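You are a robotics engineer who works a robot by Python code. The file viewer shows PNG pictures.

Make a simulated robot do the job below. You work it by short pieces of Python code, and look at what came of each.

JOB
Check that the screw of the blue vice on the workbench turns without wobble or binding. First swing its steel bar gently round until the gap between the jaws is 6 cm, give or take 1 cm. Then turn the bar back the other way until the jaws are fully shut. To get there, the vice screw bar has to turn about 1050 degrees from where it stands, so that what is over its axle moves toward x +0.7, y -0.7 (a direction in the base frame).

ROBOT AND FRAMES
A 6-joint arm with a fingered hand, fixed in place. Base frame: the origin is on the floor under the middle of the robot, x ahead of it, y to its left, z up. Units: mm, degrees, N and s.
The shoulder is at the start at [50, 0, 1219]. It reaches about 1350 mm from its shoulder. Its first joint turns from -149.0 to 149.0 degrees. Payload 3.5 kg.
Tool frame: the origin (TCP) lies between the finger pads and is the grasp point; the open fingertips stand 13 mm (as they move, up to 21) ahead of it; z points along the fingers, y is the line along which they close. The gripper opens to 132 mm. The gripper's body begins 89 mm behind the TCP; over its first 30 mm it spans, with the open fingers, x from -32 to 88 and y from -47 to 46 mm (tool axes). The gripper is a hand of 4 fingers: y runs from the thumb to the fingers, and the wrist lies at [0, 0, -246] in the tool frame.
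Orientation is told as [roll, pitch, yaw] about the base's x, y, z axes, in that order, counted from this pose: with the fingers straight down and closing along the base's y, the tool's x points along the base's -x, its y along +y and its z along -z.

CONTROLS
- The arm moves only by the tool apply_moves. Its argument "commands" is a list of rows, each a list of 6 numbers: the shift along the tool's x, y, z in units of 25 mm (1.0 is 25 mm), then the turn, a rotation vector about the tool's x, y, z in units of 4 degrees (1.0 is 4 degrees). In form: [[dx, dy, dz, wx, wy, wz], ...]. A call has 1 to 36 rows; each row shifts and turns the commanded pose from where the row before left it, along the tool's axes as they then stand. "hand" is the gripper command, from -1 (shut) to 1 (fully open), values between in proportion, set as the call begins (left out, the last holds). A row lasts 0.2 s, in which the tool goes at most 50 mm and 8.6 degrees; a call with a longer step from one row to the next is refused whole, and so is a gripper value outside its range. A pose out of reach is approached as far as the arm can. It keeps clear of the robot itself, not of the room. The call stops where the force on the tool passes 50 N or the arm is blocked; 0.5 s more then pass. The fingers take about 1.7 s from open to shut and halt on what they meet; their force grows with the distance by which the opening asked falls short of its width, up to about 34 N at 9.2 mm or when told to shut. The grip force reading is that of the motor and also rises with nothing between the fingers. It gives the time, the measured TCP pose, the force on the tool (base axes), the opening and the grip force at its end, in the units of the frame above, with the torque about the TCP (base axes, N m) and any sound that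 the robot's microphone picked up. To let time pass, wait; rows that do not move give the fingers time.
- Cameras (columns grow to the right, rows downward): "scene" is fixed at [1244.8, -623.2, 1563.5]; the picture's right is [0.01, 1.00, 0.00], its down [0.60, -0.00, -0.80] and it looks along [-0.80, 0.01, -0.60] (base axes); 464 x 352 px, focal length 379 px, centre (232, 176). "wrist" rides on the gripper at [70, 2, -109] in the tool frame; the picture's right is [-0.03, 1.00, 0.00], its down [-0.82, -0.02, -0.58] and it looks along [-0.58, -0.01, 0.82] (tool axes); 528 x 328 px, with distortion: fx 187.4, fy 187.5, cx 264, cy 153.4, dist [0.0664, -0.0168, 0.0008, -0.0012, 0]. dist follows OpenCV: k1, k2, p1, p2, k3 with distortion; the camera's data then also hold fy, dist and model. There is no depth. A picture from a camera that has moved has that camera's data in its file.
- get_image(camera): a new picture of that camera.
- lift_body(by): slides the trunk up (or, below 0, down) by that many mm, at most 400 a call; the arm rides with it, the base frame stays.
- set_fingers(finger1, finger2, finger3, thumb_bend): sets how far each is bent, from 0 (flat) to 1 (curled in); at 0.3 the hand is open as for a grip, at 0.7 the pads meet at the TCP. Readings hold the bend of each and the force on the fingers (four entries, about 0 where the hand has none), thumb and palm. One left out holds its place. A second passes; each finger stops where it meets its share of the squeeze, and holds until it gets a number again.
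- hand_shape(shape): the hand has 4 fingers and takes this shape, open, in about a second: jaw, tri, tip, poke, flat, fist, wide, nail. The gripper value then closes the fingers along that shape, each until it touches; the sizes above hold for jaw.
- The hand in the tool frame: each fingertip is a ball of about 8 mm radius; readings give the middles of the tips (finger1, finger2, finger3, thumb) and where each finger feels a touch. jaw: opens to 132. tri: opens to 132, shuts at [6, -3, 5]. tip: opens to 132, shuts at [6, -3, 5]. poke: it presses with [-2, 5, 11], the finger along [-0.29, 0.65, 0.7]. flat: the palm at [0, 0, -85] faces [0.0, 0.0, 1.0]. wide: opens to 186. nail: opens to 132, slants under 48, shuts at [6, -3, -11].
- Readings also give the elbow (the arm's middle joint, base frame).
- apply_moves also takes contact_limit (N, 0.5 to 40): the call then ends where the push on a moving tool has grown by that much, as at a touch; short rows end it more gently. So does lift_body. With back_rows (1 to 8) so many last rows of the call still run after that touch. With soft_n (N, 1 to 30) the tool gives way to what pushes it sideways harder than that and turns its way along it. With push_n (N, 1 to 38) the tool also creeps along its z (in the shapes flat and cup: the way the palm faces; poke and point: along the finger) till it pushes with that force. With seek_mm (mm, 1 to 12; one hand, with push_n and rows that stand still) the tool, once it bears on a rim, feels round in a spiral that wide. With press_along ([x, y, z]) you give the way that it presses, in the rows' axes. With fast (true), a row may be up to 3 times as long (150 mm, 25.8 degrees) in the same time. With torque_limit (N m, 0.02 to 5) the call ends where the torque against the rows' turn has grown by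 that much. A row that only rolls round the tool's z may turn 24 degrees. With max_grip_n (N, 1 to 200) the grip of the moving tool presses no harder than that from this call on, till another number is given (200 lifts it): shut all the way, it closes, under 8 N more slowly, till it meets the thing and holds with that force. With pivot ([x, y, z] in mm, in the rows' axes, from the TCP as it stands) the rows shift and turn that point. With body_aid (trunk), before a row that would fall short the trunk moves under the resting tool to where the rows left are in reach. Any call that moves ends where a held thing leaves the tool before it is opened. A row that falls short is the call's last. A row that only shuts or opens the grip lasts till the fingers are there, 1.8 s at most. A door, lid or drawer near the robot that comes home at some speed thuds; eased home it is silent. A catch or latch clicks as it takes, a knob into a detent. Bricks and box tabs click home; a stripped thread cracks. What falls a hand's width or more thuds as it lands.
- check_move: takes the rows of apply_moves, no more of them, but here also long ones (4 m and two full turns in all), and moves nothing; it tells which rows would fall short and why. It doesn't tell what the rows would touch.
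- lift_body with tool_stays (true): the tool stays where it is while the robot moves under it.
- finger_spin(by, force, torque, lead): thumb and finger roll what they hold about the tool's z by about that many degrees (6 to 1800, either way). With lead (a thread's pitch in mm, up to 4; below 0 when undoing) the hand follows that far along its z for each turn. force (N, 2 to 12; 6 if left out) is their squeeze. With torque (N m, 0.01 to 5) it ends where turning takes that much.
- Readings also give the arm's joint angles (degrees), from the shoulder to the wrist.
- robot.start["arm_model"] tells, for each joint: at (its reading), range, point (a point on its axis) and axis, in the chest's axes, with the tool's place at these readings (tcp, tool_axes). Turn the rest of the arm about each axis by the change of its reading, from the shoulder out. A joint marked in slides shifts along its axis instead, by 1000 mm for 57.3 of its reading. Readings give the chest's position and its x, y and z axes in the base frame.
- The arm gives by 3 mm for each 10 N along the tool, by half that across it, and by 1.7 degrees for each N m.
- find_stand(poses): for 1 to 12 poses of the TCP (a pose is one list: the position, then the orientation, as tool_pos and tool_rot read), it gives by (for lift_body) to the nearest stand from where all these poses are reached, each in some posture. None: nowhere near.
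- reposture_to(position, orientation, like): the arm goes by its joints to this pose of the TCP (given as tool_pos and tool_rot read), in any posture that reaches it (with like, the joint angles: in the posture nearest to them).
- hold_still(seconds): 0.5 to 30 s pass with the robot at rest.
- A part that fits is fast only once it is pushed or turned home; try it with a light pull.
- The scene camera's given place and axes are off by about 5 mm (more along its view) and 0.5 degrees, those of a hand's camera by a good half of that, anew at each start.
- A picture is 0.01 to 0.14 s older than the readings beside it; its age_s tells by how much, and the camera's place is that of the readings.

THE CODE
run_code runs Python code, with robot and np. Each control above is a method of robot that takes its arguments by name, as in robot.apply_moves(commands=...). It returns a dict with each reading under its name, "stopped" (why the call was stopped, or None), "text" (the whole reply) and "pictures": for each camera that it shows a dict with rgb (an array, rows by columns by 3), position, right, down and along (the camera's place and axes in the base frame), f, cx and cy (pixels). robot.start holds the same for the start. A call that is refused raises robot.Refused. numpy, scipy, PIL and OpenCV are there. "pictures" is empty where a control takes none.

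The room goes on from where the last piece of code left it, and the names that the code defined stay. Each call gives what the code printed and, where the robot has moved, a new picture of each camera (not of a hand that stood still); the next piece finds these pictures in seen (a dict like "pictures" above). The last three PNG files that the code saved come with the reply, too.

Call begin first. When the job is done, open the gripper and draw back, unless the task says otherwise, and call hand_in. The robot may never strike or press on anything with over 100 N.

Request:
begin()

```text
The code runs in /workdir/runs/start0.
time_s: 0.0
tool_pos: [868.9, -406.9, 973.7]
tool_rot: [0.0, -0.1, 0.0]
contact_force: [0.0, 0.0, 0.9]
torque: [-0.03, 0.01, 0.01]
grip_width: 131.8
finger_force: 0.2
shape: jaw
bend: [0.3, 0.3, 0.3, 0.3]
finger forces: [0.0, 0.0, 0.0, 0.0, 0.0, 0.0]
fingertips: [[18.5, 74.0, 5.2], [-18.1, 74.4, 4.9], [-18.2, -73.6, 5.4], [17.1, -73.7, 4.6]]
joint angles: [26.5, 0.0, 11.1, 13.9, 0.0, -90.0, -116.5]
elbow: [782.4, -365.0, 1220.2]
trunk travel left (down, up): [-884.0, 86.0]
chest position: [0.3, 0.4, 1218.6]
chest axes: [[1.0, 0.0, 0.0], [0.0, 1.0, 0.0], [0.0, 0.0, 1.0]]
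at 0 s; pictures: scene, wrist
```

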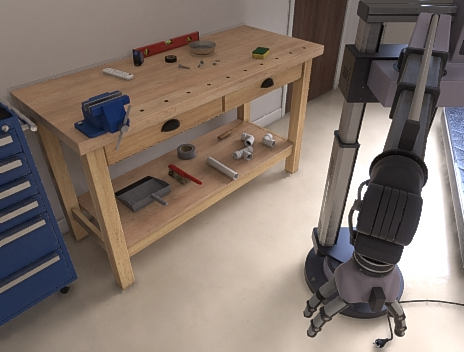

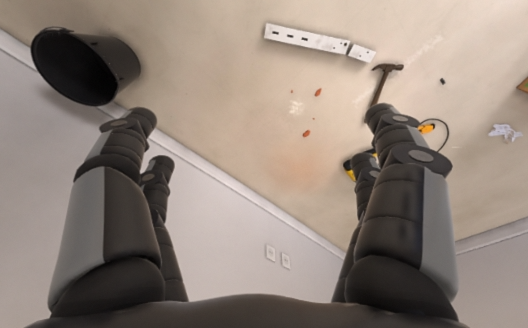

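```python
import cv2, json
from PIL import Image
s=robot.start
for k,v in s.items():
    if k!='pictures': print(k, v)
for c,p in s['pictures'].items():
    print(c,{k:(v if k!='rgb' else v.shape) for k,v in p.items()})
im=s['pictures']['scene']['rgb']
Image.fromarray(im[70:170,50:170]).resize((1080,900),Image.BICUBIC).save('a.png')
Image.fromarray(im).resize((1392,1056),Image.BICUBIC).save('b.png')
```

```text
stopped None
text time_s: 0.0
tool_pos: [868.9, -406.9, 973.7]
tool_rot: [0.0, -0.1, 0.0]
contact_force: [0.0, 0.0, 0.9]
torque: [-0.03, 0.01, 0.01]
grip_width: 131.8
finger_force: 0.2
shape: jaw
bend: [0.3, 0.3, 0.3, 0.3]
finger forces: [0.0, 0.0, 0.0, 0.0, 0.0, 0.0]
fingertips: [[18.5, 74.0, 5.2], [-18.1, 74.4, 4.9], [-18.2, -73.6, 5.4], [17.1, -73.7, 4.6]]
joint angles: [26.5, 0.0, 11.1, 13.9, 0.0, -90.0, -116.5]
elbow: [782.4, -365.0, 1220.2]
trunk travel left (down, up): [-884.0, 86.0]
chest position: [0.3, 0.4, 1218.6]
chest axes: [[1.0, 0.0, 0.0], [0.0, 1.0, 0.0], [0.0, 0.0, 1.0]]
time_s 0.0
tool_pos [868.9, -406.9, 973.7]
tool_rot [0.0, -0.1, 0.0]
contact_force [0.0, 0.0, 0.9]
torque [-0.03, 0.01, 0.01]
grip_width 131.8
finger_force 0.2
shape jaw
bend [0.3, 0.3, 0.3, 0.3]
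finger forces [0.0, 0.0, 0.0, 0.0, 0.0, 0.0]
fingertips [[18.5, 74.0, 5.2], [-18.1, 74.4, 4.9], [-18.2, -73.6, 5.4], [17.1, -73.7, 4.6]]
joint angles [26.5, 0.0, 11.1, 13.9, 0.0, -90.0, -116.5]
elbow [782.4, -365.0, 1220.2]
trunk travel left (down, up) [-884.0, 86.0]
chest position [0.3, 0.4, 1218.6]
chest axes [[1.0, 0.0, 0.0], [0.0, 1.0, 0.0], [0.0, 0.0, 1.0]]
arm_model {'at': [26.45, 0.0, 11.05, 13.89, -0.01, -90.0, -116.45], 'range': [[-147.0, 147.0], [0.0, 0.0], [0.0, 18.0], [0.0, 18.0], [-164.0, 164.0], [-115.0, 115.0], [-172.0, 172.0]], 'point': [[50.0, 0.0, -110.0], [50.0, 0.0, 0.0], [545.0, -246.3, 0.0], [779.9, -363.2, 0.0], [779.9, -363.2, 0.0], [869.5, -407.7, 0.0], [869.5, -407.7, -65.0]], 'axis': [[0.0, 0.0, -1.0], [0.0, 0.0, 0.0], [0.8953, -0.4454, 0.0], [0.8953, -0.4454, 0.0], [0.8953, -0.4454, 0.0], [-0.4454, -0.8953, 0.0001], [-0.0001, -0.0001, -1.0]], 'slides': [False, False, True, True, False, False, False], 'tcp': [869.5, -407.7, -246.4], 'tool_axes': [[-1.0, 0.0, 0.0001], [0.0, 1.0, -0.0001], [-0.0001, -0.0001, -1.0]]}
scene {'position': array([1244.8, -623.2, 1563.5]), 'right': array([0.0066, 1.    , 0.    ]), 'down': array([ 0.5952, -0.0039, -0.8036]), 'along': array([-0.8035,  0.0053, -0.5952]), 'f': 378.8, 'cx': 232.0, 'cy': 176.0, 'age_s': 0.075, 'rgb': (352, 464, 3)}
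wrist {'position': array([ 799.5, -405.6, 1080.1]), 'right': array([ 2.520e-02,  9.997e-01, -4.000e-04]), 'down': array([ 0.8154, -0.0203,  0.5785]), 'along': array([ 0.5783, -0.0149, -0.8156]), 'f': 187.4, 'cx': 264.0, 'cy': 153.4, 'fy': 187.5, 'dist': array([ 0.0664, -0.0168,  0.0008, -0.0012,  0.    ]), 'model': 'radial', 'age_s': 0.096, 'rgb': (328, 528, 3)}
at 0 s; pictures: a.png, b.png
```

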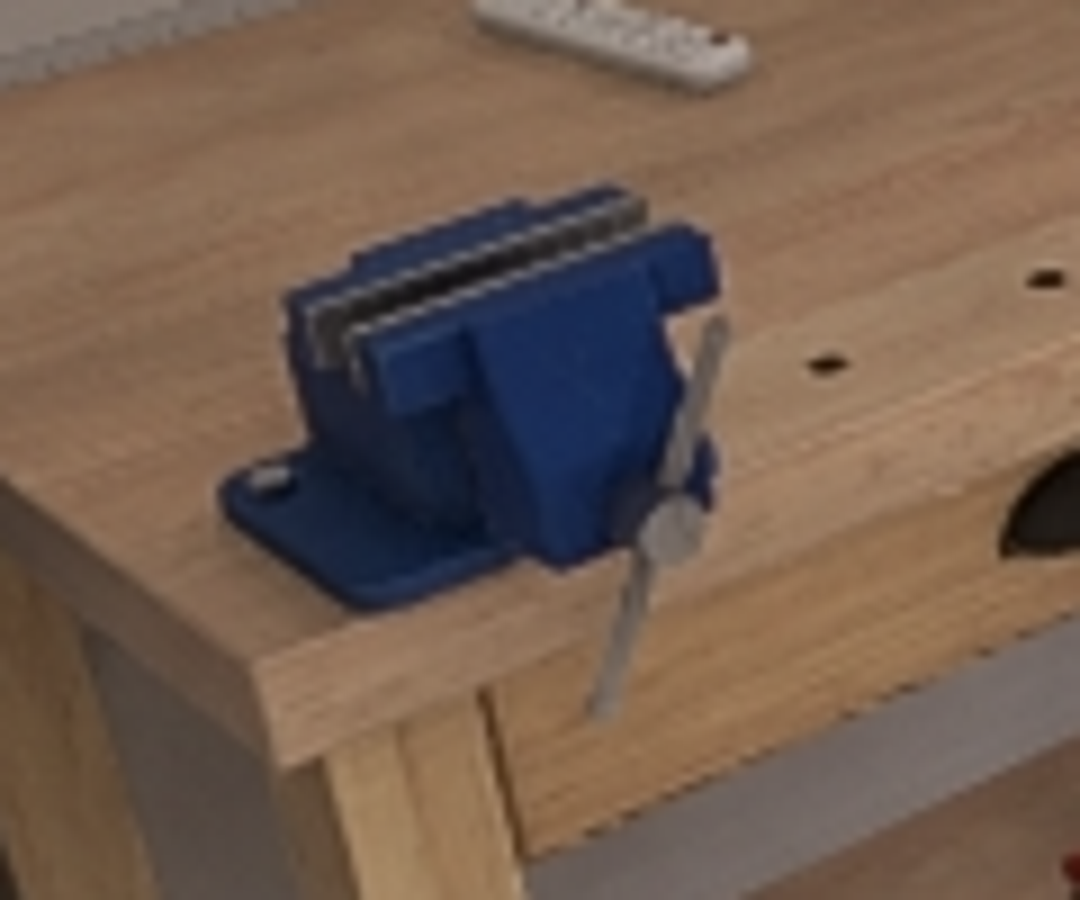

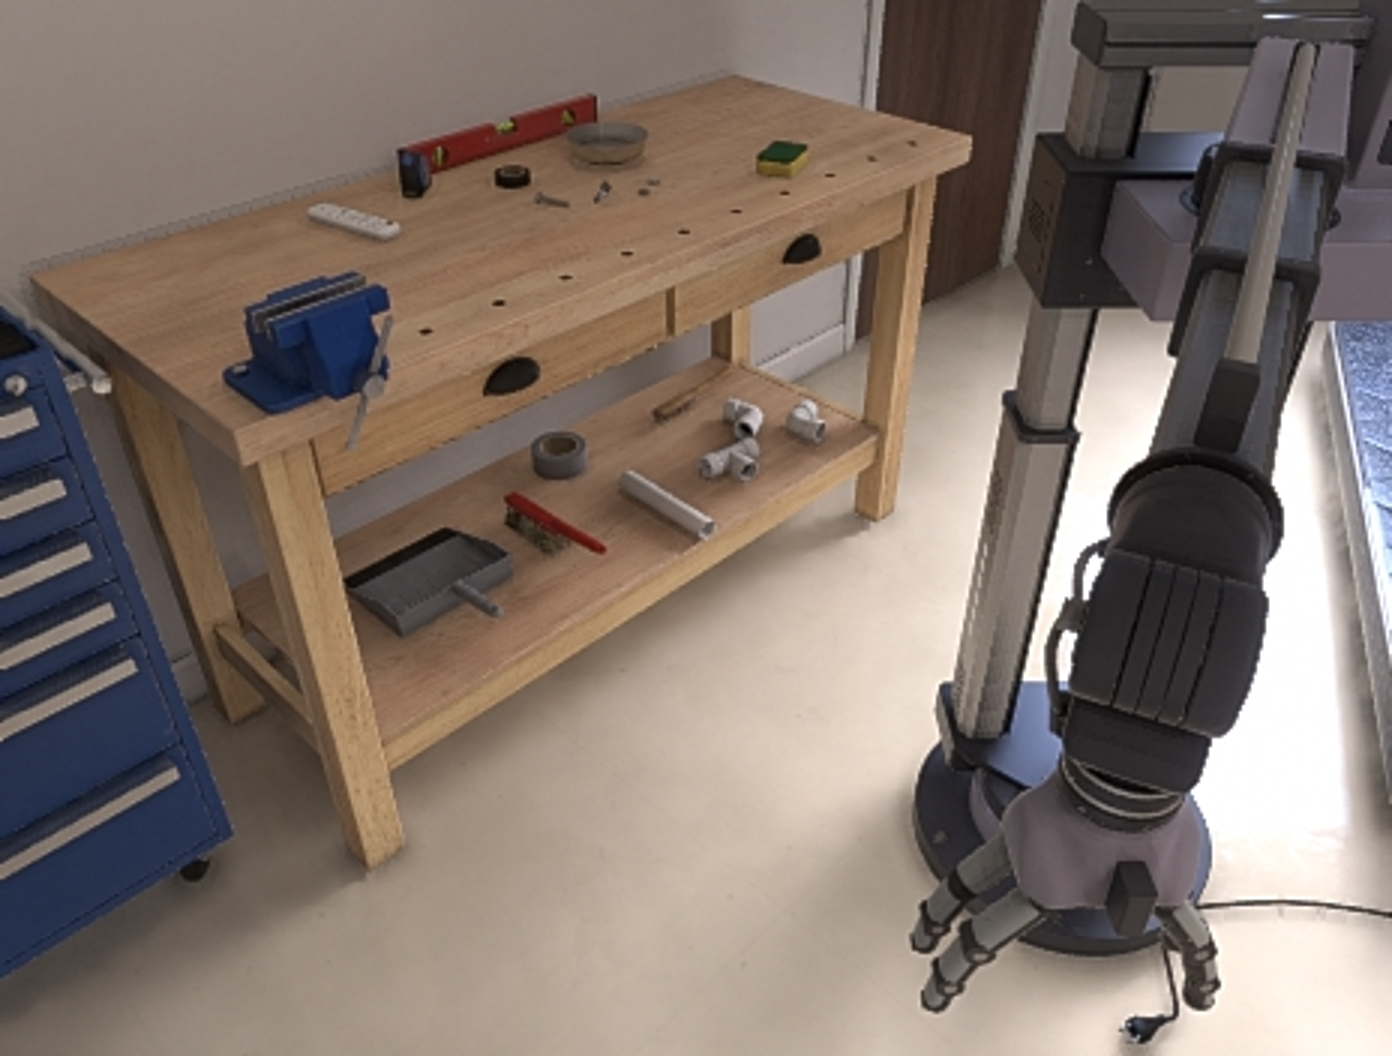

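```python
from scipy.spatial.transform import Rotation as Rot
R0=np.diag([-1.,1,-1])
def rpy2R(r): return Rot.from_euler('xyz',r,degrees=True).as_matrix()@R0
def R2rpy(R): return Rot.from_matrix(R@R0.T).as_euler('xyz',degrees=True)
def nz(v): v=np.array(v,float); return v/np.linalg.norm(v)
def mkR(z,x):
    z=nz(z); x=np.array(x,float); x=nz(x-z*(x@z)); return np.c_[x,np.cross(z,x),z]
def ray(p,u,v):
    if 'dist' in p:
        K=np.array([[p['f'],0,p['cx']],[0,p['fy'],p['cy']],[0,0,1]])
        a,b=cv2.undistortPoints(np.array([[[u,v]]],float),K,np.array(p['dist']))[0,0]
    else: a,b=(u-p['cx'])/p['f'],(v-p['cy'])/p['f']
    return np.array(p['position']), nz(p['along']+a*p['right']+b*p['down'])
def proj(p,X):
    X=np.atleast_2d(X)-p['position']
    c=np.c_[X@p['right'],X@p['down'],X@p['along']]
    K=np.array([[p['f'],0,p['cx']],[0,p.get('fy',p['f']),p['cy']],[0,0,1]])
    return cv2.projectPoints(c,np.zeros(3),np.zeros(3),K,np.array(p.get('dist',np.zeros(5)),float))[0][:,0]
def tri(rs):
    A=np.zeros((3,3));b=np.zeros(3)
    for o,d in rs:
        M=np.eye(3)-np.outer(d,d);A+=M;b+=M@o
    X=np.linalg.solve(A,b)
    return X,[round(float(np.linalg.norm(np.cross(X-o,d))),1) for o,d in rs]
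def hit(r,n,c):
    o,d=r; n=np.array(n,float); return o+d*(c-n@o)/(n@d)
am=robot.start['arm_model']
def fk(q,h=1218.6):
    p=np.array(am['tcp'],float);R=np.array(am['tool_axes'],float).T
    for i in range(6,-1,-1):
        ax=np.array(am['axis'][i],float); dq=q[i]-am['at'][i]
        if np.linalg.norm(ax)<.5: continue
        if am['slides'][i]: p=p+ax*dq*1000/57.3
        else:
            Q=Rot.from_rotvec(nz(ax)*np.radians(dq)).as_matrix();o=np.array(am['point'][i])
            p=o+Q@(p-o);R=Q@R
    return p+[0,0,h],R
sc=robot.start['pictures']['scene']
for nm,uv in dict(leg1=(125,288),leg2=(291.7,173.3),leg3=(78,241)).items(): print(nm,hit(ray(sc,*uv),[0,0,1],0))
for nm,uv in dict(c1=(78.5,143.3),c2=(323.5,45.5),c3=(10,91),c4=(245,25)).items(): print(nm,hit(ray(sc,*uv),[0,0,1],862))
print(fk([60,0,8,8,90,75,0],950))
Rv=mkR([-1,-1,0],[0,0,1]); print(R2rpy(Rv))
print(robot.find_stand(poses=[[237,-823,980,*R2rpy(Rv)]]))
```

```text
leg1 [   63.19995922 -1145.72551808     0.        ]
leg2 [-894.8754003  -191.04684848    0.        ]
leg3 [-2.56758330e+02 -1.48038414e+03  2.27373675e-13]
c1 [  100.7493978  -1156.28702969   862.        ]
c2 [-974.06271066  -76.2925786   862.        ]
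c3 [ -346.17404066 -1603.70553979   862.        ]
c4 [-1410.83541269  -518.11772799   862.        ]
(array([ 255.34887464, -831.83171205,  950.03143287]), array([[-9.18113960e-05, -7.07141777e-01, -7.07071788e-01],
       [-5.81826574e-05,  7.07071790e-01, -7.07141778e-01],
       [ 9.99999999e-01, -2.37943580e-05, -1.06060636e-04]]))
solution.py:74: UserWarning: Gimbal lock detected. Setting third angle to zero since it is not possible to uniquely determine all angles.
[-45.  90.   0.]
{'stopped': None, 'text': 'by: None', 'by': None, 'pictures': {}}
at 0 s; pictures: scene, wrist
```

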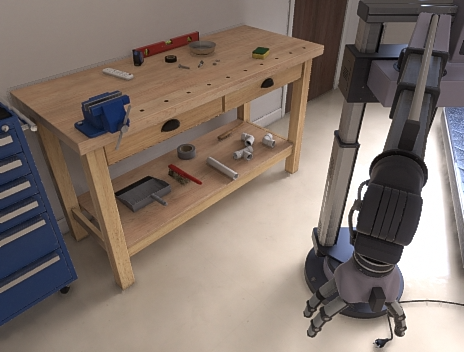

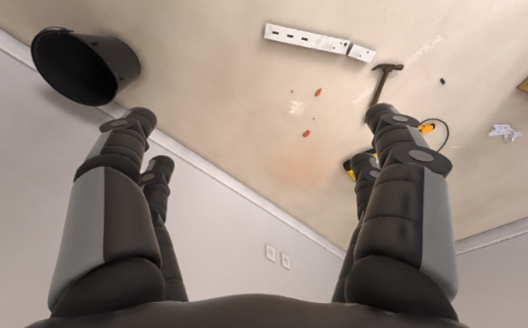

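```python
import warnings; warnings.filterwarnings('ignore')
for rows in ([[0,0,2,0,0,0]],[[0,0,4,0,0,0]],[[0,0,12,0,0,0]],[[0,0,-2,0,0,0]],[[8,0,0,0,0,0]],[[0,0,0,0,0,10]],[[0,0,0,5,0,0]],[[0,0,0,0,5,0]],[[0,0,0,0,15,0]]):
    r=robot.check_move(commands=rows); print(rows,r['text'])
for pose in ([869,-407,900,0,0,0],[255,-832,950,-45,90,0],[255,-832,1218,-45,90,0],[255,-832,950,0,80,45],[255,-832,950,0,60,45]):
    print(pose,rpy2R(pose[3:])[:,2].round(2),robot.find_stand(poses=[pose])['text'])
```

```text
[[0, 0, 2, 0, 0, 0]] would fall short: row 1 (row 1: the arm can't take that pose from this posture; short by 49.0 mm and 0.0 degrees; the last pose is in reach with the trunk moved by -50.0 mm; with body_aid the robot looks for a place from which the rows are in reach)
fingertips at the last pose, as now bent (base frame): [[851.0, -334.0, 918.0], [887.0, -334.0, 918.0], [887.0, -482.0, 918.0], [851.0, -482.0, 918.0]]
[[0, 0, 4, 0, 0, 0]] would fall short: row 1 (row 1: the arm can't take that pose from this posture; short by 99.0 mm and 0.0 degrees; the last pose is in reach with the trunk moved by -100.0 mm; with body_aid the robot looks for a place from which the rows are in reach)
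fingertips at the last pose, as now bent (base frame): [[851.0, -334.0, 868.0], [887.0, -334.0, 868.0], [887.0, -482.0, 868.0], [851.0, -482.0, 868.0]]
[[0, 0, 12, 0, 0, 0]] would fall short: row 1 (row 1: the arm can't take that pose from this posture; short by 299.0 mm and 0.0 degrees; the last pose is in reach with the trunk moved by -300.0 mm; with body_aid the robot looks for a place from which the rows are in reach)
fingertips at the last pose, as now bent (base frame): [[851.0, -334.0, 668.0], [887.0, -334.0, 668.0], [887.0, -482.0, 668.0], [851.0, -482.0, 668.0]]
[[0, 0, -2, 0, 0, 0]] would fall short: row 1 (row 1: the arm can't take that pose from this posture; short by 51.0 mm and 0.0 degrees; the last pose is in reach with the trunk moved by 50.0 mm; with body_aid the robot looks for a place from which the rows are in reach)
fingertips at the last pose, as now bent (base frame): [[851.0, -334.0, 1018.0], [887.0, -334.0, 1018.0], [887.0, -482.0, 1018.0], [851.0, -482.0, 1018.0]]
[[8, 0, 0, 0, 0, 0]] every row is in reach
fingertips at the last pose, as now bent (base frame): [[651.0, -334.0, 968.0], [687.0, -334.0, 968.0], [687.0, -482.0, 968.0], [651.0, -482.0, 968.0]]
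[[0, 0, 0, 0, 0, 10]] every row is in reach
fingertips at the last pose, as now bent (base frame): [[903.0, -339.0, 968.0], [931.0, -363.0, 968.0], [836.0, -476.0, 968.0], [808.0, -453.0, 968.0]]
[[0, 0, 0, 5, 0, 0]] would fall short: row 1 (row 1: the arm can't take that pose from this posture; short by 1.0 mm and 14.0 degrees; no clear posture reaches the last pose from here; it does with the tool turned by [15.0, 0.0, 0.0] degrees about the base axes; with body_aid the robot looks for a place from which the rows are in reach)
fingertips at the last pose, as now bent (base frame): [[851.0, -340.0, 943.0], [887.0, -340.0, 943.0], [887.0, -479.0, 993.0], [851.0, -479.0, 993.0]]
[[0, 0, 0, 0, 5, 0]] would fall short: row 1 (row 1: the arm can't take that pose from this posture; short by 1.0 mm and 14.0 degrees; no clear posture reaches the last pose from here; it does with the tool turned by [0.0, -15.0, 0.0] degrees about the base axes; with body_aid the robot looks for a place from which the rows are in reach)
fingertips at the last pose, as now bent (base frame): [[851.0, -334.0, 974.0], [885.0, -334.0, 962.0], [885.0, -482.0, 962.0], [851.0, -482.0, 974.0]]
[[0, 0, 0, 0, 15, 0]] would fall short: row 1 (row 1: the arm can't take that pose from this posture; short by 2.0 mm and 52.0 degrees; no clear posture reaches the last pose from here; with body_aid the robot looks for a place from which the rows are in reach)
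fingertips at the last pose, as now bent (base frame): [[856.0, -334.0, 986.0], [874.0, -334.0, 955.0], [874.0, -482.0, 955.0], [856.0, -482.0, 986.0]]
[869, -407, 900, 0, 0, 0] [ 0.  0. -1.] by: None
[255, -832, 950, -45, 90, 0] [-0.71 -0.71 -0.  ] by: None
[255, -832, 1218, -45, 90, 0] [-0.71 -0.71 -0.  ] by: 0.0
[255, -832, 950, 0, 80, 45] [-0.7  -0.7  -0.17] by: None
[255, -832, 950, 0, 60, 45] [-0.61 -0.61 -0.5 ] by: None
at 0 s; pictures: scene, wrist
```

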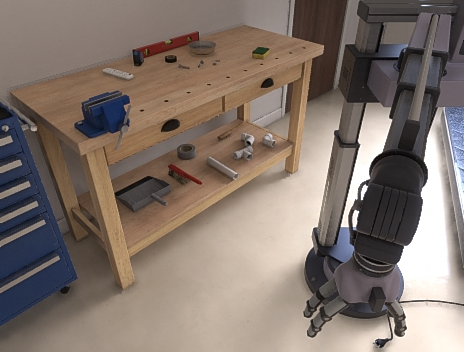

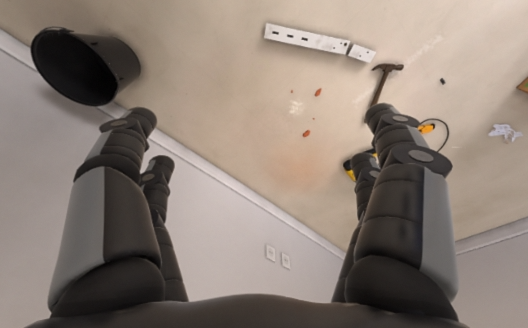

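```python
last=robot.start
def show(r):
    global last
    if 'tool_pos' in r: last=r
    print({k:r.get(k) for k in ['stopped','time_s','tool_pos','tool_rot','contact_force','torque','grip_width','joint angles','chest position']}, [l for l in r['text'].split('\n') if 'sound' in l.lower() or 'heard' in l.lower()])
r=robot.reposture_to(position=[300,-760,1218.6],orientation=[-45,90,0],like=[52,0,7,7,90,83,0])
print(r['text']); last=r
```

```text
time_s: 4.7
tool_pos: [300.0, -760.3, 1218.6]
tool_rot: [156.4, 89.7, -158.6]
contact_force: [-0.3, -0.3, 0.1]
torque: [-0.01, -0.01, -0.02]
grip_width: 131.8
finger_force: 0.1
shape: jaw
bend: [0.3, 0.3, 0.3, 0.3]
finger forces: [0.0, 0.0, 0.0, 0.0, 0.1, 0.0]
fingertips: [[18.5, 74.0, 5.2], [-18.1, 74.4, 4.9], [-18.2, -73.6, 5.4], [17.1, -73.7, 4.6]]
joint angles: [54.1, 0.0, 5.8, 8.1, 89.8, 80.9, -0.1]
elbow: [415.4, -505.8, 1216.4]
trunk travel left (down, up): [-884.0, 86.0]
chest position: [0.0, -1.1, 1217.3]
chest axes: [[1.0, 0.0, -0.0001], [0.0, 1.0, 0.0001], [0.0001, -0.0001, 1.0]]
at 5 s; pictures: scene, wrist
```

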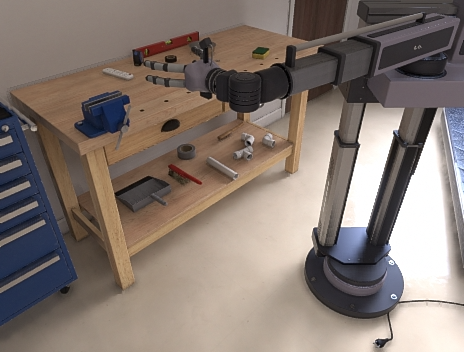

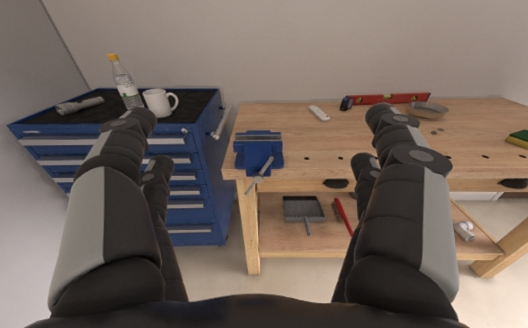

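```python
views={'v0':seen['wrist']}
def crop(p,box,sc_,name,grid=False):
    x0,y0,x1,y1=box
    im=cv2.resize(p['rgb'][y0:y1,x0:x1],None,fx=sc_,fy=sc_,interpolation=cv2.INTER_CUBIC)
    im=np.ascontiguousarray(im)
    if grid:
        for u in range((x0+9)//10*10,x1,10):
            X=int((u-x0+.5)*sc_); cv2.line(im,(X,0),(X,8),(255,255,0),1); cv2.putText(im,str(u),(X-12,22),0,.4,(255,255,0),1)
        for v in range((y0+9)//10*10,y1,10):
            Y=int((v-y0+.5)*sc_); cv2.line(im,(0,Y),(8,Y),(255,255,0),1); cv2.putText(im,str(v),(10,Y+4),0,.4,(255,255,0),1)
    if name: Image.fromarray(im).save(name)
    return im
def pic(c='wrist'): return robot.get_image(camera=c)['pictures'][c]
r=robot.lift_body(by=-200); show(r)
views['v1']=pic()
print({k:v for k,v in views['v1'].items() if k!='rgb'})
crop(views['v0'],(210,110,320,210),8,'a.png',True)
```

```text
{'stopped': None, 'time_s': 7.5, 'tool_pos': [300.5, -760.5, 1019.5], 'tool_rot': [83.4, 89.9, 128.4], 'contact_force': [-0.6, -0.9, 0.2], 'torque': [-0.02, -0.03, -0.03], 'grip_width': 131.8, 'joint angles': [54.1, 0.0, 5.8, 8.1, 90.0, 80.9, -0.2], 'chest position': [-1.1, 0.5, 1020.2]} []
{'position': array([ 376.4, -681.8, 1089.6]), 'right': array([-0.707 ,  0.7068, -0.0212]), 'down': array([ 0.421 ,  0.3967, -0.8158]), 'along': array([-0.5682, -0.5858, -0.578 ]), 'f': 187.4, 'cx': 264.0, 'cy': 153.4, 'fy': 187.5, 'dist': array([ 0.0664, -0.0168,  0.0008, -0.0012,  0.    ]), 'model': 'radial', 'age_s': 0.107}
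at 7 s; pictures: scene, wrist, a.png
```

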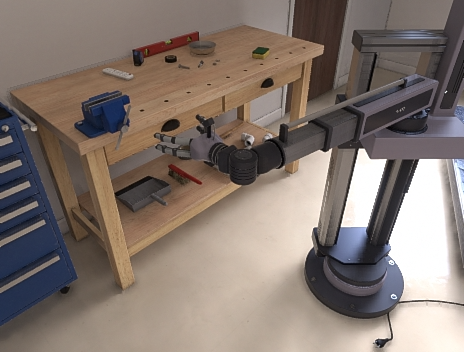

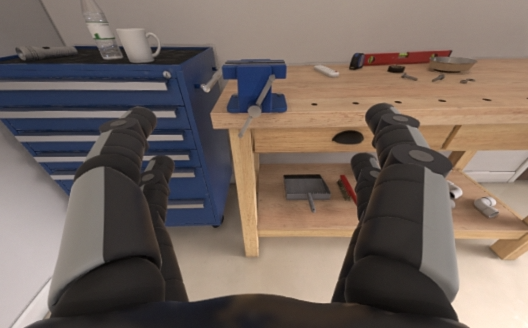

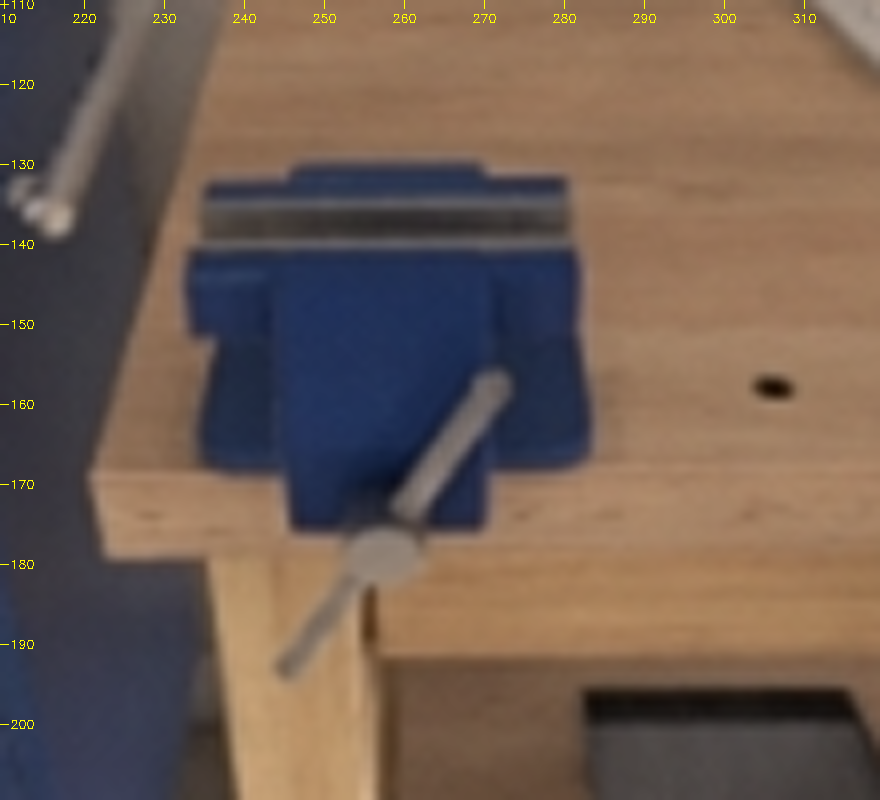

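```python
crop(views['v1'],(205,50,315,150),8,'a.png',True)
print(tri([ray(views['v0'],257.5,179),ray(views['v1'],254.5,111),ray(sc,124.3,129)]))
print(tri([ray(views['v0'],271.3,157.3),ray(views['v1'],272,77),ray(sc,129.7,105.5)]))
print(tri([ray(views['v0'],245.3,193),ray(views['v1'],241,134),ray(sc,116.2,149)]))
```

```text
(array([ 113.51035567, -980.55898114,  924.67702555]), [1.5, 0.6, 1.6])
(array([  79.5684021 , -958.51761585,  994.09004592]), [1.6, 0.9, 2.4])
(array([  134.24613863, -1015.09682519,   859.38929316]), [2.4, 3.0, 1.1])
at 7 s; pictures: a.png
```

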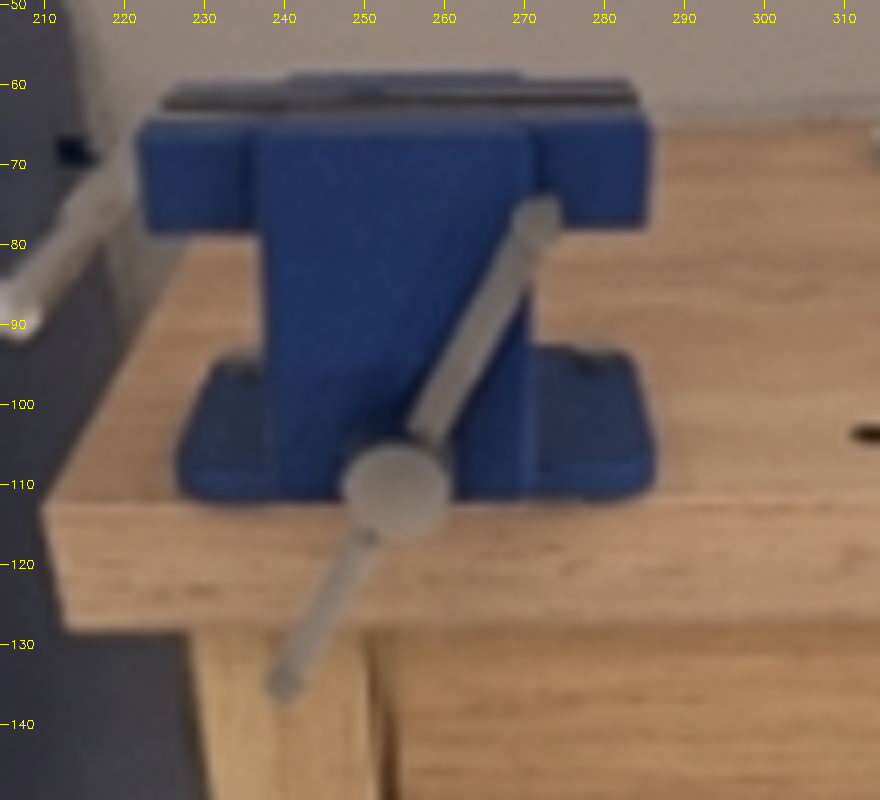

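```python
N=nz([1,1,0]); RT=nz([-1,1,0]); UP=np.array([0,0,1.])
def V(n,r,z): return n*N+r*RT+z*UP
def toV(X): X=np.array(X,float); return np.array([X@N,X@RT,X[2]]).round(1)
def cur(): return np.array(last['tool_pos'],float), rpy2R(last['tool_rot'])
def rows_to(p0,Ra,poses):
    rows=[]
    for p,R in poses:
        rows.append([*(Ra.T@(p-p0)/25),*(np.degrees(Rot.from_matrix(Ra.T@R).as_rotvec())/4)]); p0,Ra=p,R
    return [[float(x) for x in r] for r in rows]
def line(p0,Ra,p,R,mm=20,dg=5):
    rv=Rot.from_matrix(Ra.T@R).as_rotvec()
    n=int(max(1,np.ceil(np.linalg.norm(p-p0)/mm),np.ceil(np.degrees(np.linalg.norm(rv))/dg)))
    return [(p0+(p-p0)*k/n,Ra@Rot.from_rotvec(rv*k/n).as_matrix()) for k in range(1,n+1)]
def go(p,R=None,mm=20,dg=5,quiet=False,**kw):
    global last
    p0,Ra=cur(); R=Ra if R is None else R
    rows=rows_to(p0,Ra,line(p0,Ra,np.array(p,float),R,mm,dg))
    for i in range(0,len(rows),36):
        r=robot.apply_moves(commands=rows[i:i+36],**kw); last=r
        if r['stopped']: break
    if not quiet: show(r); print('  V',toV(r['tool_pos']))
    return r
print(toV(last['tool_pos']))
r=go(V(-450,-773.6,1019.5),Rv)
views['v2']=pic()
r=go(V(-450,-773.6,1000),Rv)
print(r['text'])
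```

```text
[-325.3 -750.2 1019.5]
{'stopped': None, 'time_s': 9.3, 'tool_pos': [228.1, -865.9, 1019.2], 'tool_rot': [57.0, 89.8, 101.9], 'contact_force': [-1.4, -0.4, -0.3], 'torque': [-0.04, 0.0, 0.01], 'grip_width': 131.8, 'joint angles': [63.0, 0.0, 7.4, 9.6, 90.1, 72.0, -0.2], 'chest position': [-1.0, 0.6, 1020.2]} []
  V [-451.  -773.6 1019.2]
{'stopped': None, 'time_s': 9.8, 'tool_pos': [229.6, -865.1, 1017.6], 'tool_rot': [33.4, 89.7, 78.2], 'contact_force': [0.1, -0.6, 0.6], 'torque': [0.03, 0.0, 0.0], 'grip_width': 131.8, 'joint angles': [63.0, 0.0, 7.4, 9.6, 90.3, 72.0, -0.3], 'chest position': [-1.1, 0.5, 1020.2]} []
  V [-449.4 -774.1 1017.6]
time_s: 9.8
tool_pos: [229.6, -865.1, 1017.6]
tool_rot: [33.4, 89.7, 78.2]
contact_force: [0.1, -0.6, 0.6]
torque: [0.03, 0.0, 0.0]
grip_width: 131.8
finger_force: 0.1
shape: jaw
bend: [0.3, 0.3, 0.3, 0.3]
finger forces: [0.1, 0.1, 0.0, 0.0, 0.0, 0.0]
fingertips: [[18.5, 74.0, 5.2], [-18.1, 74.4, 4.9], [-18.2, -73.6, 5.4], [17.1, -73.7, 4.6]]
joint angles: [63.0, 0.0, 7.4, 9.6, 90.3, 72.0, -0.3]
elbow: [357.0, -602.1, 1018.0]
out of reach, approached as far as the arm can: row 1 (row 1: the arm can't take that pose from this posture; short by 19.0 mm and 0.0 degrees)
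joints allow a turn about the tool's z of: [170.0, -170.0]
trunk travel left (down, up): [-684.0, 286.0]
chest position: [-1.1, 0.5, 1020.2]
chest axes: [[1.0, 0.0, 0.0], [0.0, 1.0, 0.0], [0.0, 0.0, 1.0]]
at 10 s; pictures: scene, wrist
```

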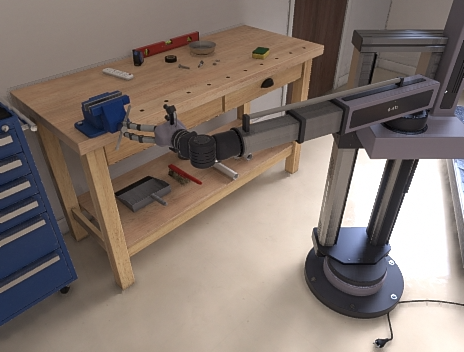

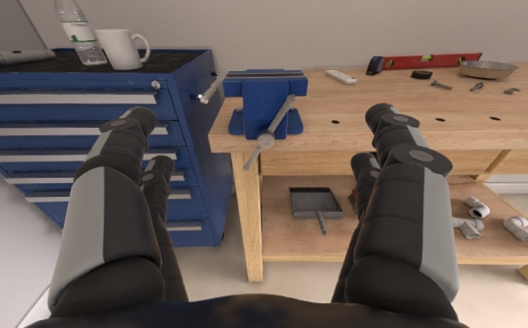

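```python
views['v3']=seen['wrist']
r=robot.lift_body(by=100); show(r)
r=go(V(-600,-773.6,last['chest position'][2]-1),Rv)
views['v4']=pic()
r=go(V(-720,-773.6,last['chest position'][2]-1),Rv)
views['v5']=pic()
crop(views['v4'],(195,120,335,260),7,'a.png',True)
crop(views['v5'],(175,180,355,328),6,'b.png',True)
```

```text
{'stopped': None, 'time_s': 11.5, 'tool_pos': [228.5, -865.3, 1118.1], 'tool_rot': [-38.5, 89.8, 6.5], 'contact_force': [0.0, 1.2, -0.6], 'torque': [-0.02, 0.01, 0.01], 'grip_width': 131.8, 'joint angles': [63.0, 0.0, 7.4, 9.6, 90.2, 72.0, 0.1], 'chest position': [0.9, -0.8, 1118.9]} []
{'stopped': None, 'time_s': 13.4, 'tool_pos': [123.1, -971.1, 1117.0], 'tool_rot': [-59.1, 89.8, -14.3], 'contact_force': [0.0, 0.2, 0.6], 'torque': [0.01, 0.0, 0.0], 'grip_width': 131.8, 'joint angles': [72.8, 0.0, 9.1, 11.2, 90.1, 62.3, 0.1], 'chest position': [0.9, -0.8, 1118.9]} []
  V [-599.6 -773.7 1117. ]
{'stopped': None, 'time_s': 15.2, 'tool_pos': [37.2, -1056.2, 1120.2], 'tool_rot': [156.2, 89.5, -158.9], 'contact_force': [-0.5, 1.0, 0.8], 'torque': [0.01, -0.02, 0.0], 'grip_width': 131.8, 'joint angles': [79.7, 0.0, 10.9, 13.0, 89.5, 55.4, 0.1], 'chest position': [-0.2, -0.8, 1118.8]} []
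  V [-720.5 -773.2 1120.2]
at 15 s; pictures: scene, wrist, a.png, b.png
```

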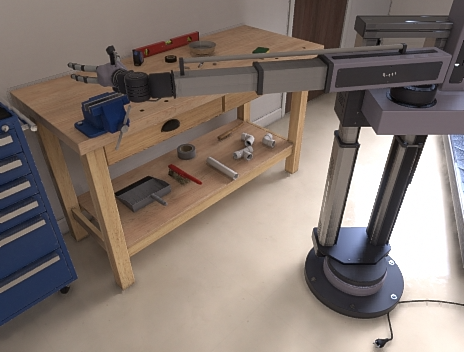

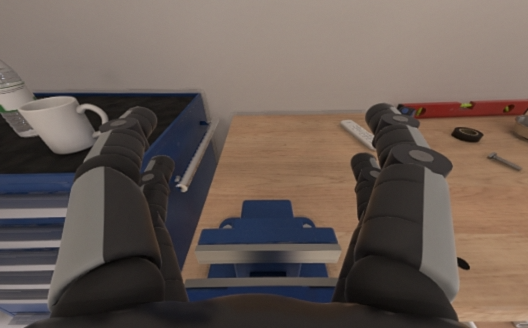

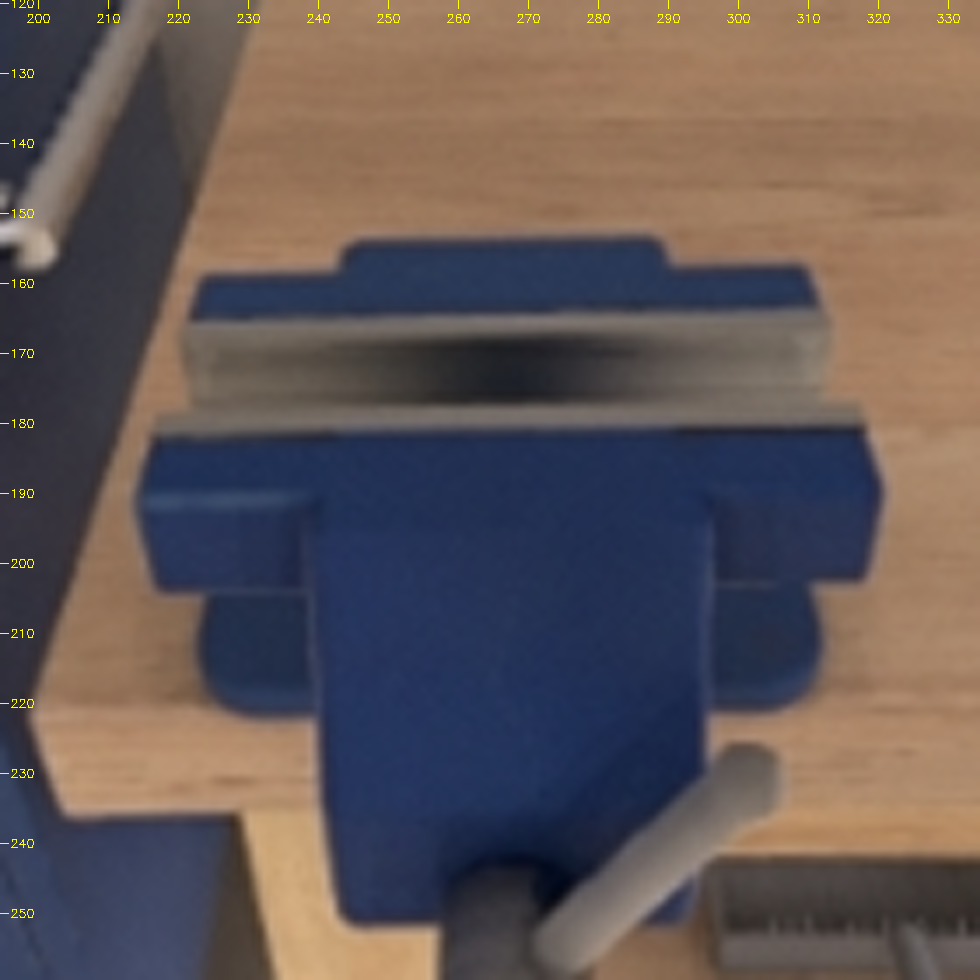

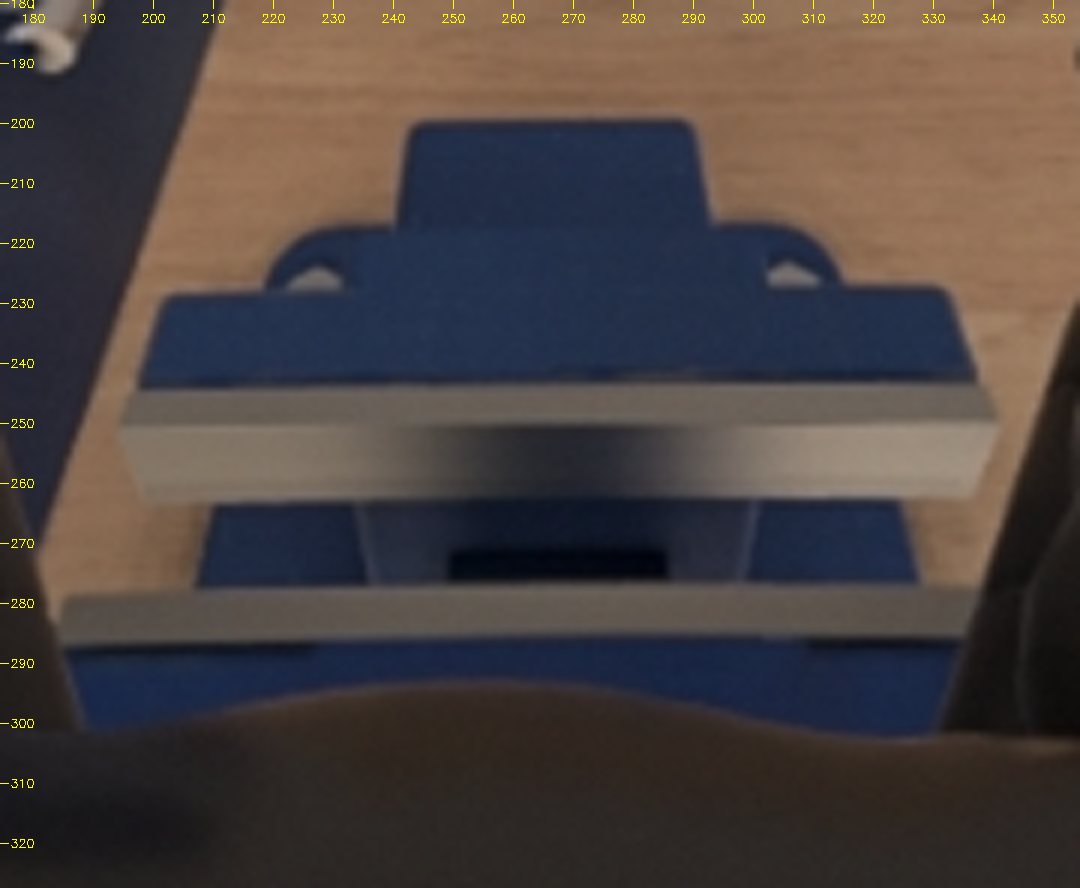

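```python
def T(*a):
    X,e=tri([ray(views[k] if isinstance(k,str) else k,u,v) for k,u,v in a]); print(toV(X),e); return X
A=T(('v4',220.5,168.3),('v5',194.5,250.5))
B=T(('v4',313,166.7),('v5',341,249.8))
C=T(('v4',217,179),('v5',185,279))
zt=(A[2]+B[2]+C[2])/3
for k,u,v in [('v5',267,250),('v5',267,277),('v4',267,167.5),('v4',267,177.7),('v0',258,135.3),('v0',258,139.3)]:
    print(k,toV(hit(ray(views[k],u,v),UP,zt)))
print('axis dir',np.degrees(np.arctan2(*(B-A)[1::-1])))
r=go(V(-500,-773.6,last['chest position'][2]-1),Rv)
views['v6']=pic()
r=robot.lift_body(by=-150); show(r)
views['v7']=pic()
crop(views['v6'],(205,115,325,240),7,'a.png',True)
crop(views['v7'],(195,40,335,180),7,'b.png',True)
```

```text
[-708.4 -842.4 1008.4] [0.8, 0.8]
[-707.3 -703.6 1008.4] [0.0, 0.0]
[-684.5 -842.6 1009.1] [0.8, 0.8]
v5 [-707.2 -773.6 1008.7]
v5 [-684.7 -774.  1008.7]
v4 [-707.3 -771.9 1008.7]
v4 [-685.1 -772.2 1008.7]
v0 [-713.  -771.3 1008.7]
v0 [-689.3 -770.7 1008.7]
axis dir 134.54435361446906
{'stopped': None, 'time_s': 18.1, 'tool_pos': [194.8, -899.5, 1115.7], 'tool_rot': [36.0, 89.7, 81.4], 'contact_force': [-0.6, 0.4, 0.6], 'torque': [-0.01, -0.01, 0.0], 'grip_width': 131.8, 'joint angles': [66.4, 0.0, 7.9, 9.8, 90.2, 68.1, -0.3], 'chest position': [-0.3, -1.0, 1118.8]} []
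  V [-498.3 -773.8 1115.7]
{'stopped': None, 'time_s': 20.3, 'tool_pos': [193.5, -900.4, 966.8], 'tool_rot': [27.0, 89.8, 72.4], 'contact_force': [0.9, 0.0, -0.3], 'torque': [0.01, -0.03, 0.02], 'grip_width': 131.8, 'joint angles': [66.4, 0.0, 7.9, 9.8, 90.3, 68.1, -0.3], 'chest position': [-1.1, 0.6, 969.5]} []
at 20 s; pictures: scene, wrist, a.png, b.png
```

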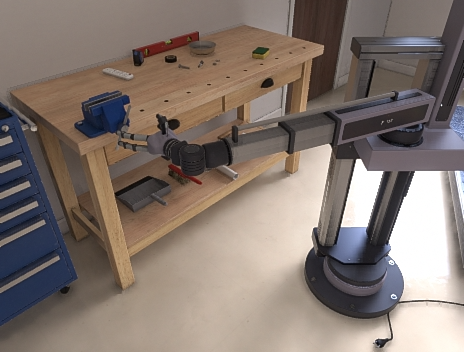

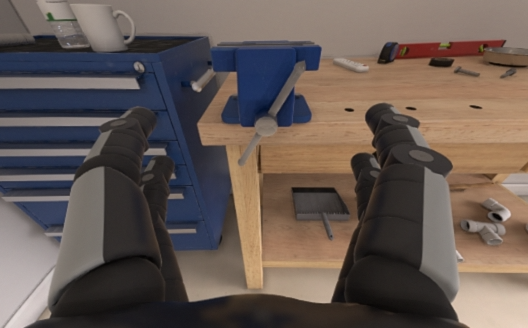

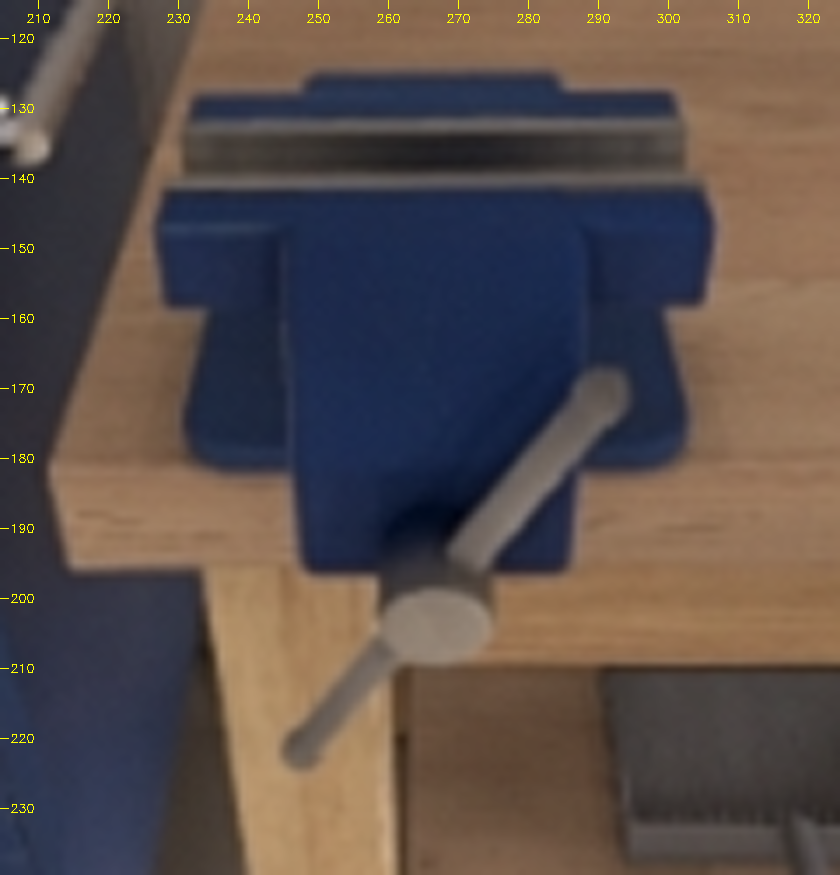

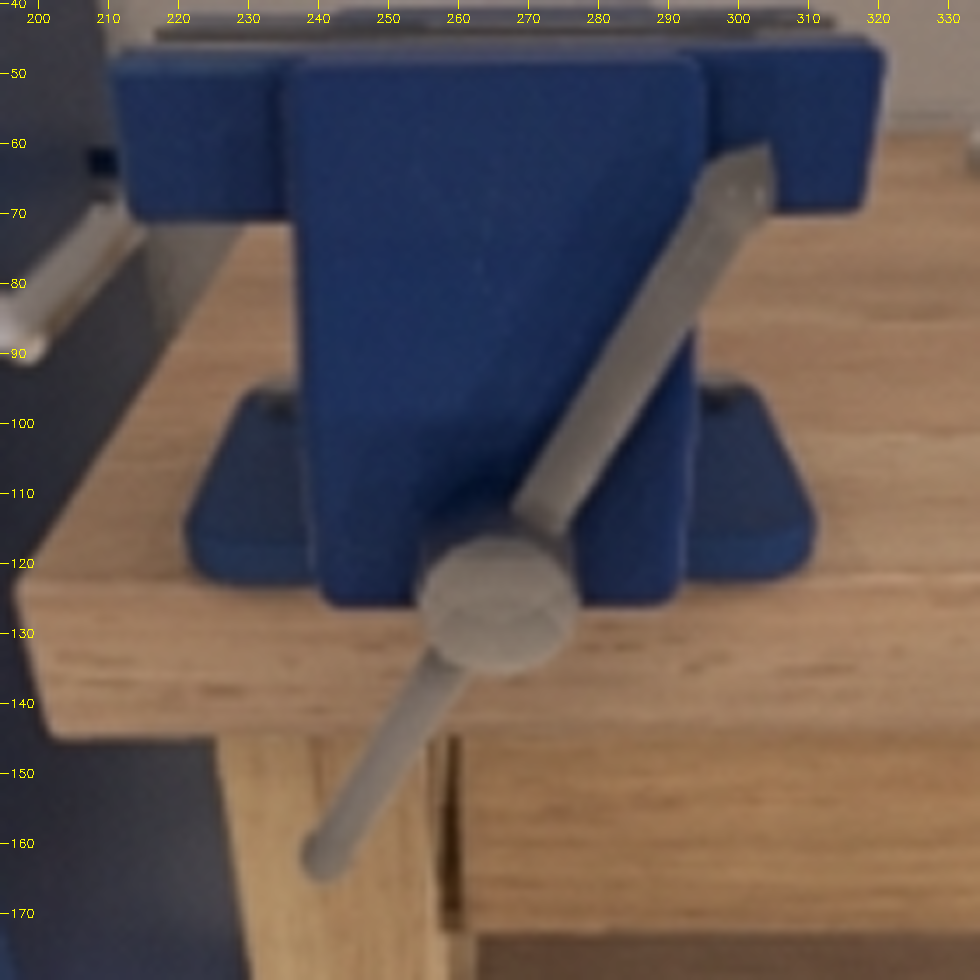

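```python
H=T(('v6',267,204),('v7',265.8,126),('v0',257.5,179),('v1',254.3,111))
H=T(('v6',267,204),('v7',265.8,126))
E1=T(('v6',290.7,171),('v7',299.5,66.5),('v4',301.3,231),('v0',271.3,157.7))
E2=T(('v6',247.6,221.7),('v7',241.3,161.8),('v0',245.3,192.7),('v1',240,134.8))
print('len',np.linalg.norm(E1-E2),'mid',toV((E1+E2)/2),'ang',np.degrees(np.arctan2((E1-E2)@RT,(E1-E2)[2])))
F=T(('v6',248.5,196.3),('v7',241.3,126),('v4',243.5,251.5))
F=T(('v6',285.5,196.3),('v7',291,126))
print('bench corner');F=T(('v6',211.7,181.3),('v7',197,123),('v4',199,221))
print('jaw front top corner');F=T(('v6',227,147.5),('v7',210.5,48.5),('v4',214,191))
d=(H-views['v7']['position'])@views['v7']['along']; print('hub dia',23.2/187.4*d)
d=(E2-views['v7']['position'])@views['v7']['along']; print('bar dia',7.3/187.4*d)
```

```text
[-603.7 -773.1  928.1] [1.6, 1.4, 2.4, 0.5]
[-602.5 -773.1  927. ] [0.3, 0.3]
[-614.8 -734.8  992.6] [1.8, 0.5, 0.4, 2.6]
[-613.8 -811.9  863.8] [1.2, 2.0, 2.8, 0.7]
len 150.17986984320916 mid [-614.3 -773.3  928.2] ang 30.904839136693322
[-635.2 -808.9  910.7] [0.3, 0.1, 0.2]
[-634.4 -737.4  909.9] [0.7, 0.7]
bench corner
[-709.9 -902.5  879.6] [0.3, 0.2, 0.3]
jaw front top corner
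[-665.  -842.2 1004.6] [1.2, 0.6, 0.9]
hub dia 29.312060497141683
bar dia 11.04810506835143
at 20 s; pictures: none, as the robot has not moved
```

```python
T(('v6',245.5,149),('v7',235.5,49.5),('v4',239.5,193))
r=robot.lift_body(by=-41); show(r)
AXR,AXZ=-773.2,927.8
def Rth(th): return Rv@Rot.from_euler('z',th,degrees=True).as_matrix()
r=go(V(-550,AXR,AXZ),Rv,hand=0.42)
r=robot.apply_moves(commands=[[0]*6]*4); show(r); print(toV(r['tool_pos'])); print(r['text'])
views['v8']=pic()
crop(views['v8'],(170,0,370,200),5,'a.png',True)
```

```text
[-661.2 -809.3 1003.5] [1.3, 0.6, 1.1]
{'stopped': None, 'time_s': 21.4, 'tool_pos': [194.3, -898.9, 926.6], 'tool_rot': [22.0, 89.6, 67.6], 'contact_force': [-0.1, -0.5, 0.0], 'torque': [0.0, -0.02, -0.03], 'grip_width': 131.8, 'joint angles': [66.4, 0.0, 7.9, 9.8, 90.4, 68.1, -0.3], 'chest position': [-0.8, -0.9, 929.0]} []
{'stopped': None, 'time_s': 22.9, 'tool_pos': [155.1, -936.2, 926.2], 'tool_rot': [-44.9, 89.8, 0.1], 'contact_force': [0.3, -0.3, -0.6], 'torque': [-0.04, 0.0, 0.01], 'grip_width': 90.3, 'joint angles': [69.8, 0.0, 8.5, 10.5, 90.2, 65.2, 0.1], 'chest position': [-0.8, -0.9, 929.0]} []
  V [-552.3 -771.7  926.2]
{'stopped': None, 'time_s': 23.8, 'tool_pos': [155.2, -936.2, 926.2], 'tool_rot': [-44.3, 89.7, 0.7], 'contact_force': [-0.4, -0.1, 0.8], 'torque': [-0.05, 0.02, -0.02], 'grip_width': 90.3, 'joint angles': [69.8, 0.0, 8.5, 10.5, 90.2, 65.2, 0.1], 'chest position': [-0.8, -0.9, 929.0]} []
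[-552.3 -771.7  926.2]
time_s: 23.8
tool_pos: [155.2, -936.2, 926.2]
tool_rot: [-44.3, 89.7, 0.7]
contact_force: [-0.4, -0.1, 0.8]
mean force: [-0.16, -0.21, -0.17]
torque: [-0.05, 0.02, -0.02]
grip_width: 90.3
finger_force: 0.1
shape: jaw
bend: [0.42, 0.42, 0.42, 0.43]
finger forces: [0.0, 0.0, 0.1, 0.1, 0.1, 0.1]
fingertips: [[18.0, 55.5, 4.8], [-18.1, 55.0, 5.6], [-18.6, -54.6, 5.3], [18.0, -54.8, 5.3]]
joint angles: [69.8, 0.0, 8.5, 10.5, 90.2, 65.2, 0.1]
elbow: [297.8, -671.5, 925.4]
joints allow a turn about the tool's z of: [170.0, -170.0]
trunk travel left (down, up): [-593.0, 377.0]
chest position: [-0.8, -0.9, 929.0]
chest axes: [[1.0, 0.0, 0.0], [0.0, 1.0, 0.0], [0.0, 0.0, 1.0]]
at 24 s; pictures: scene, wrist, a.png
```

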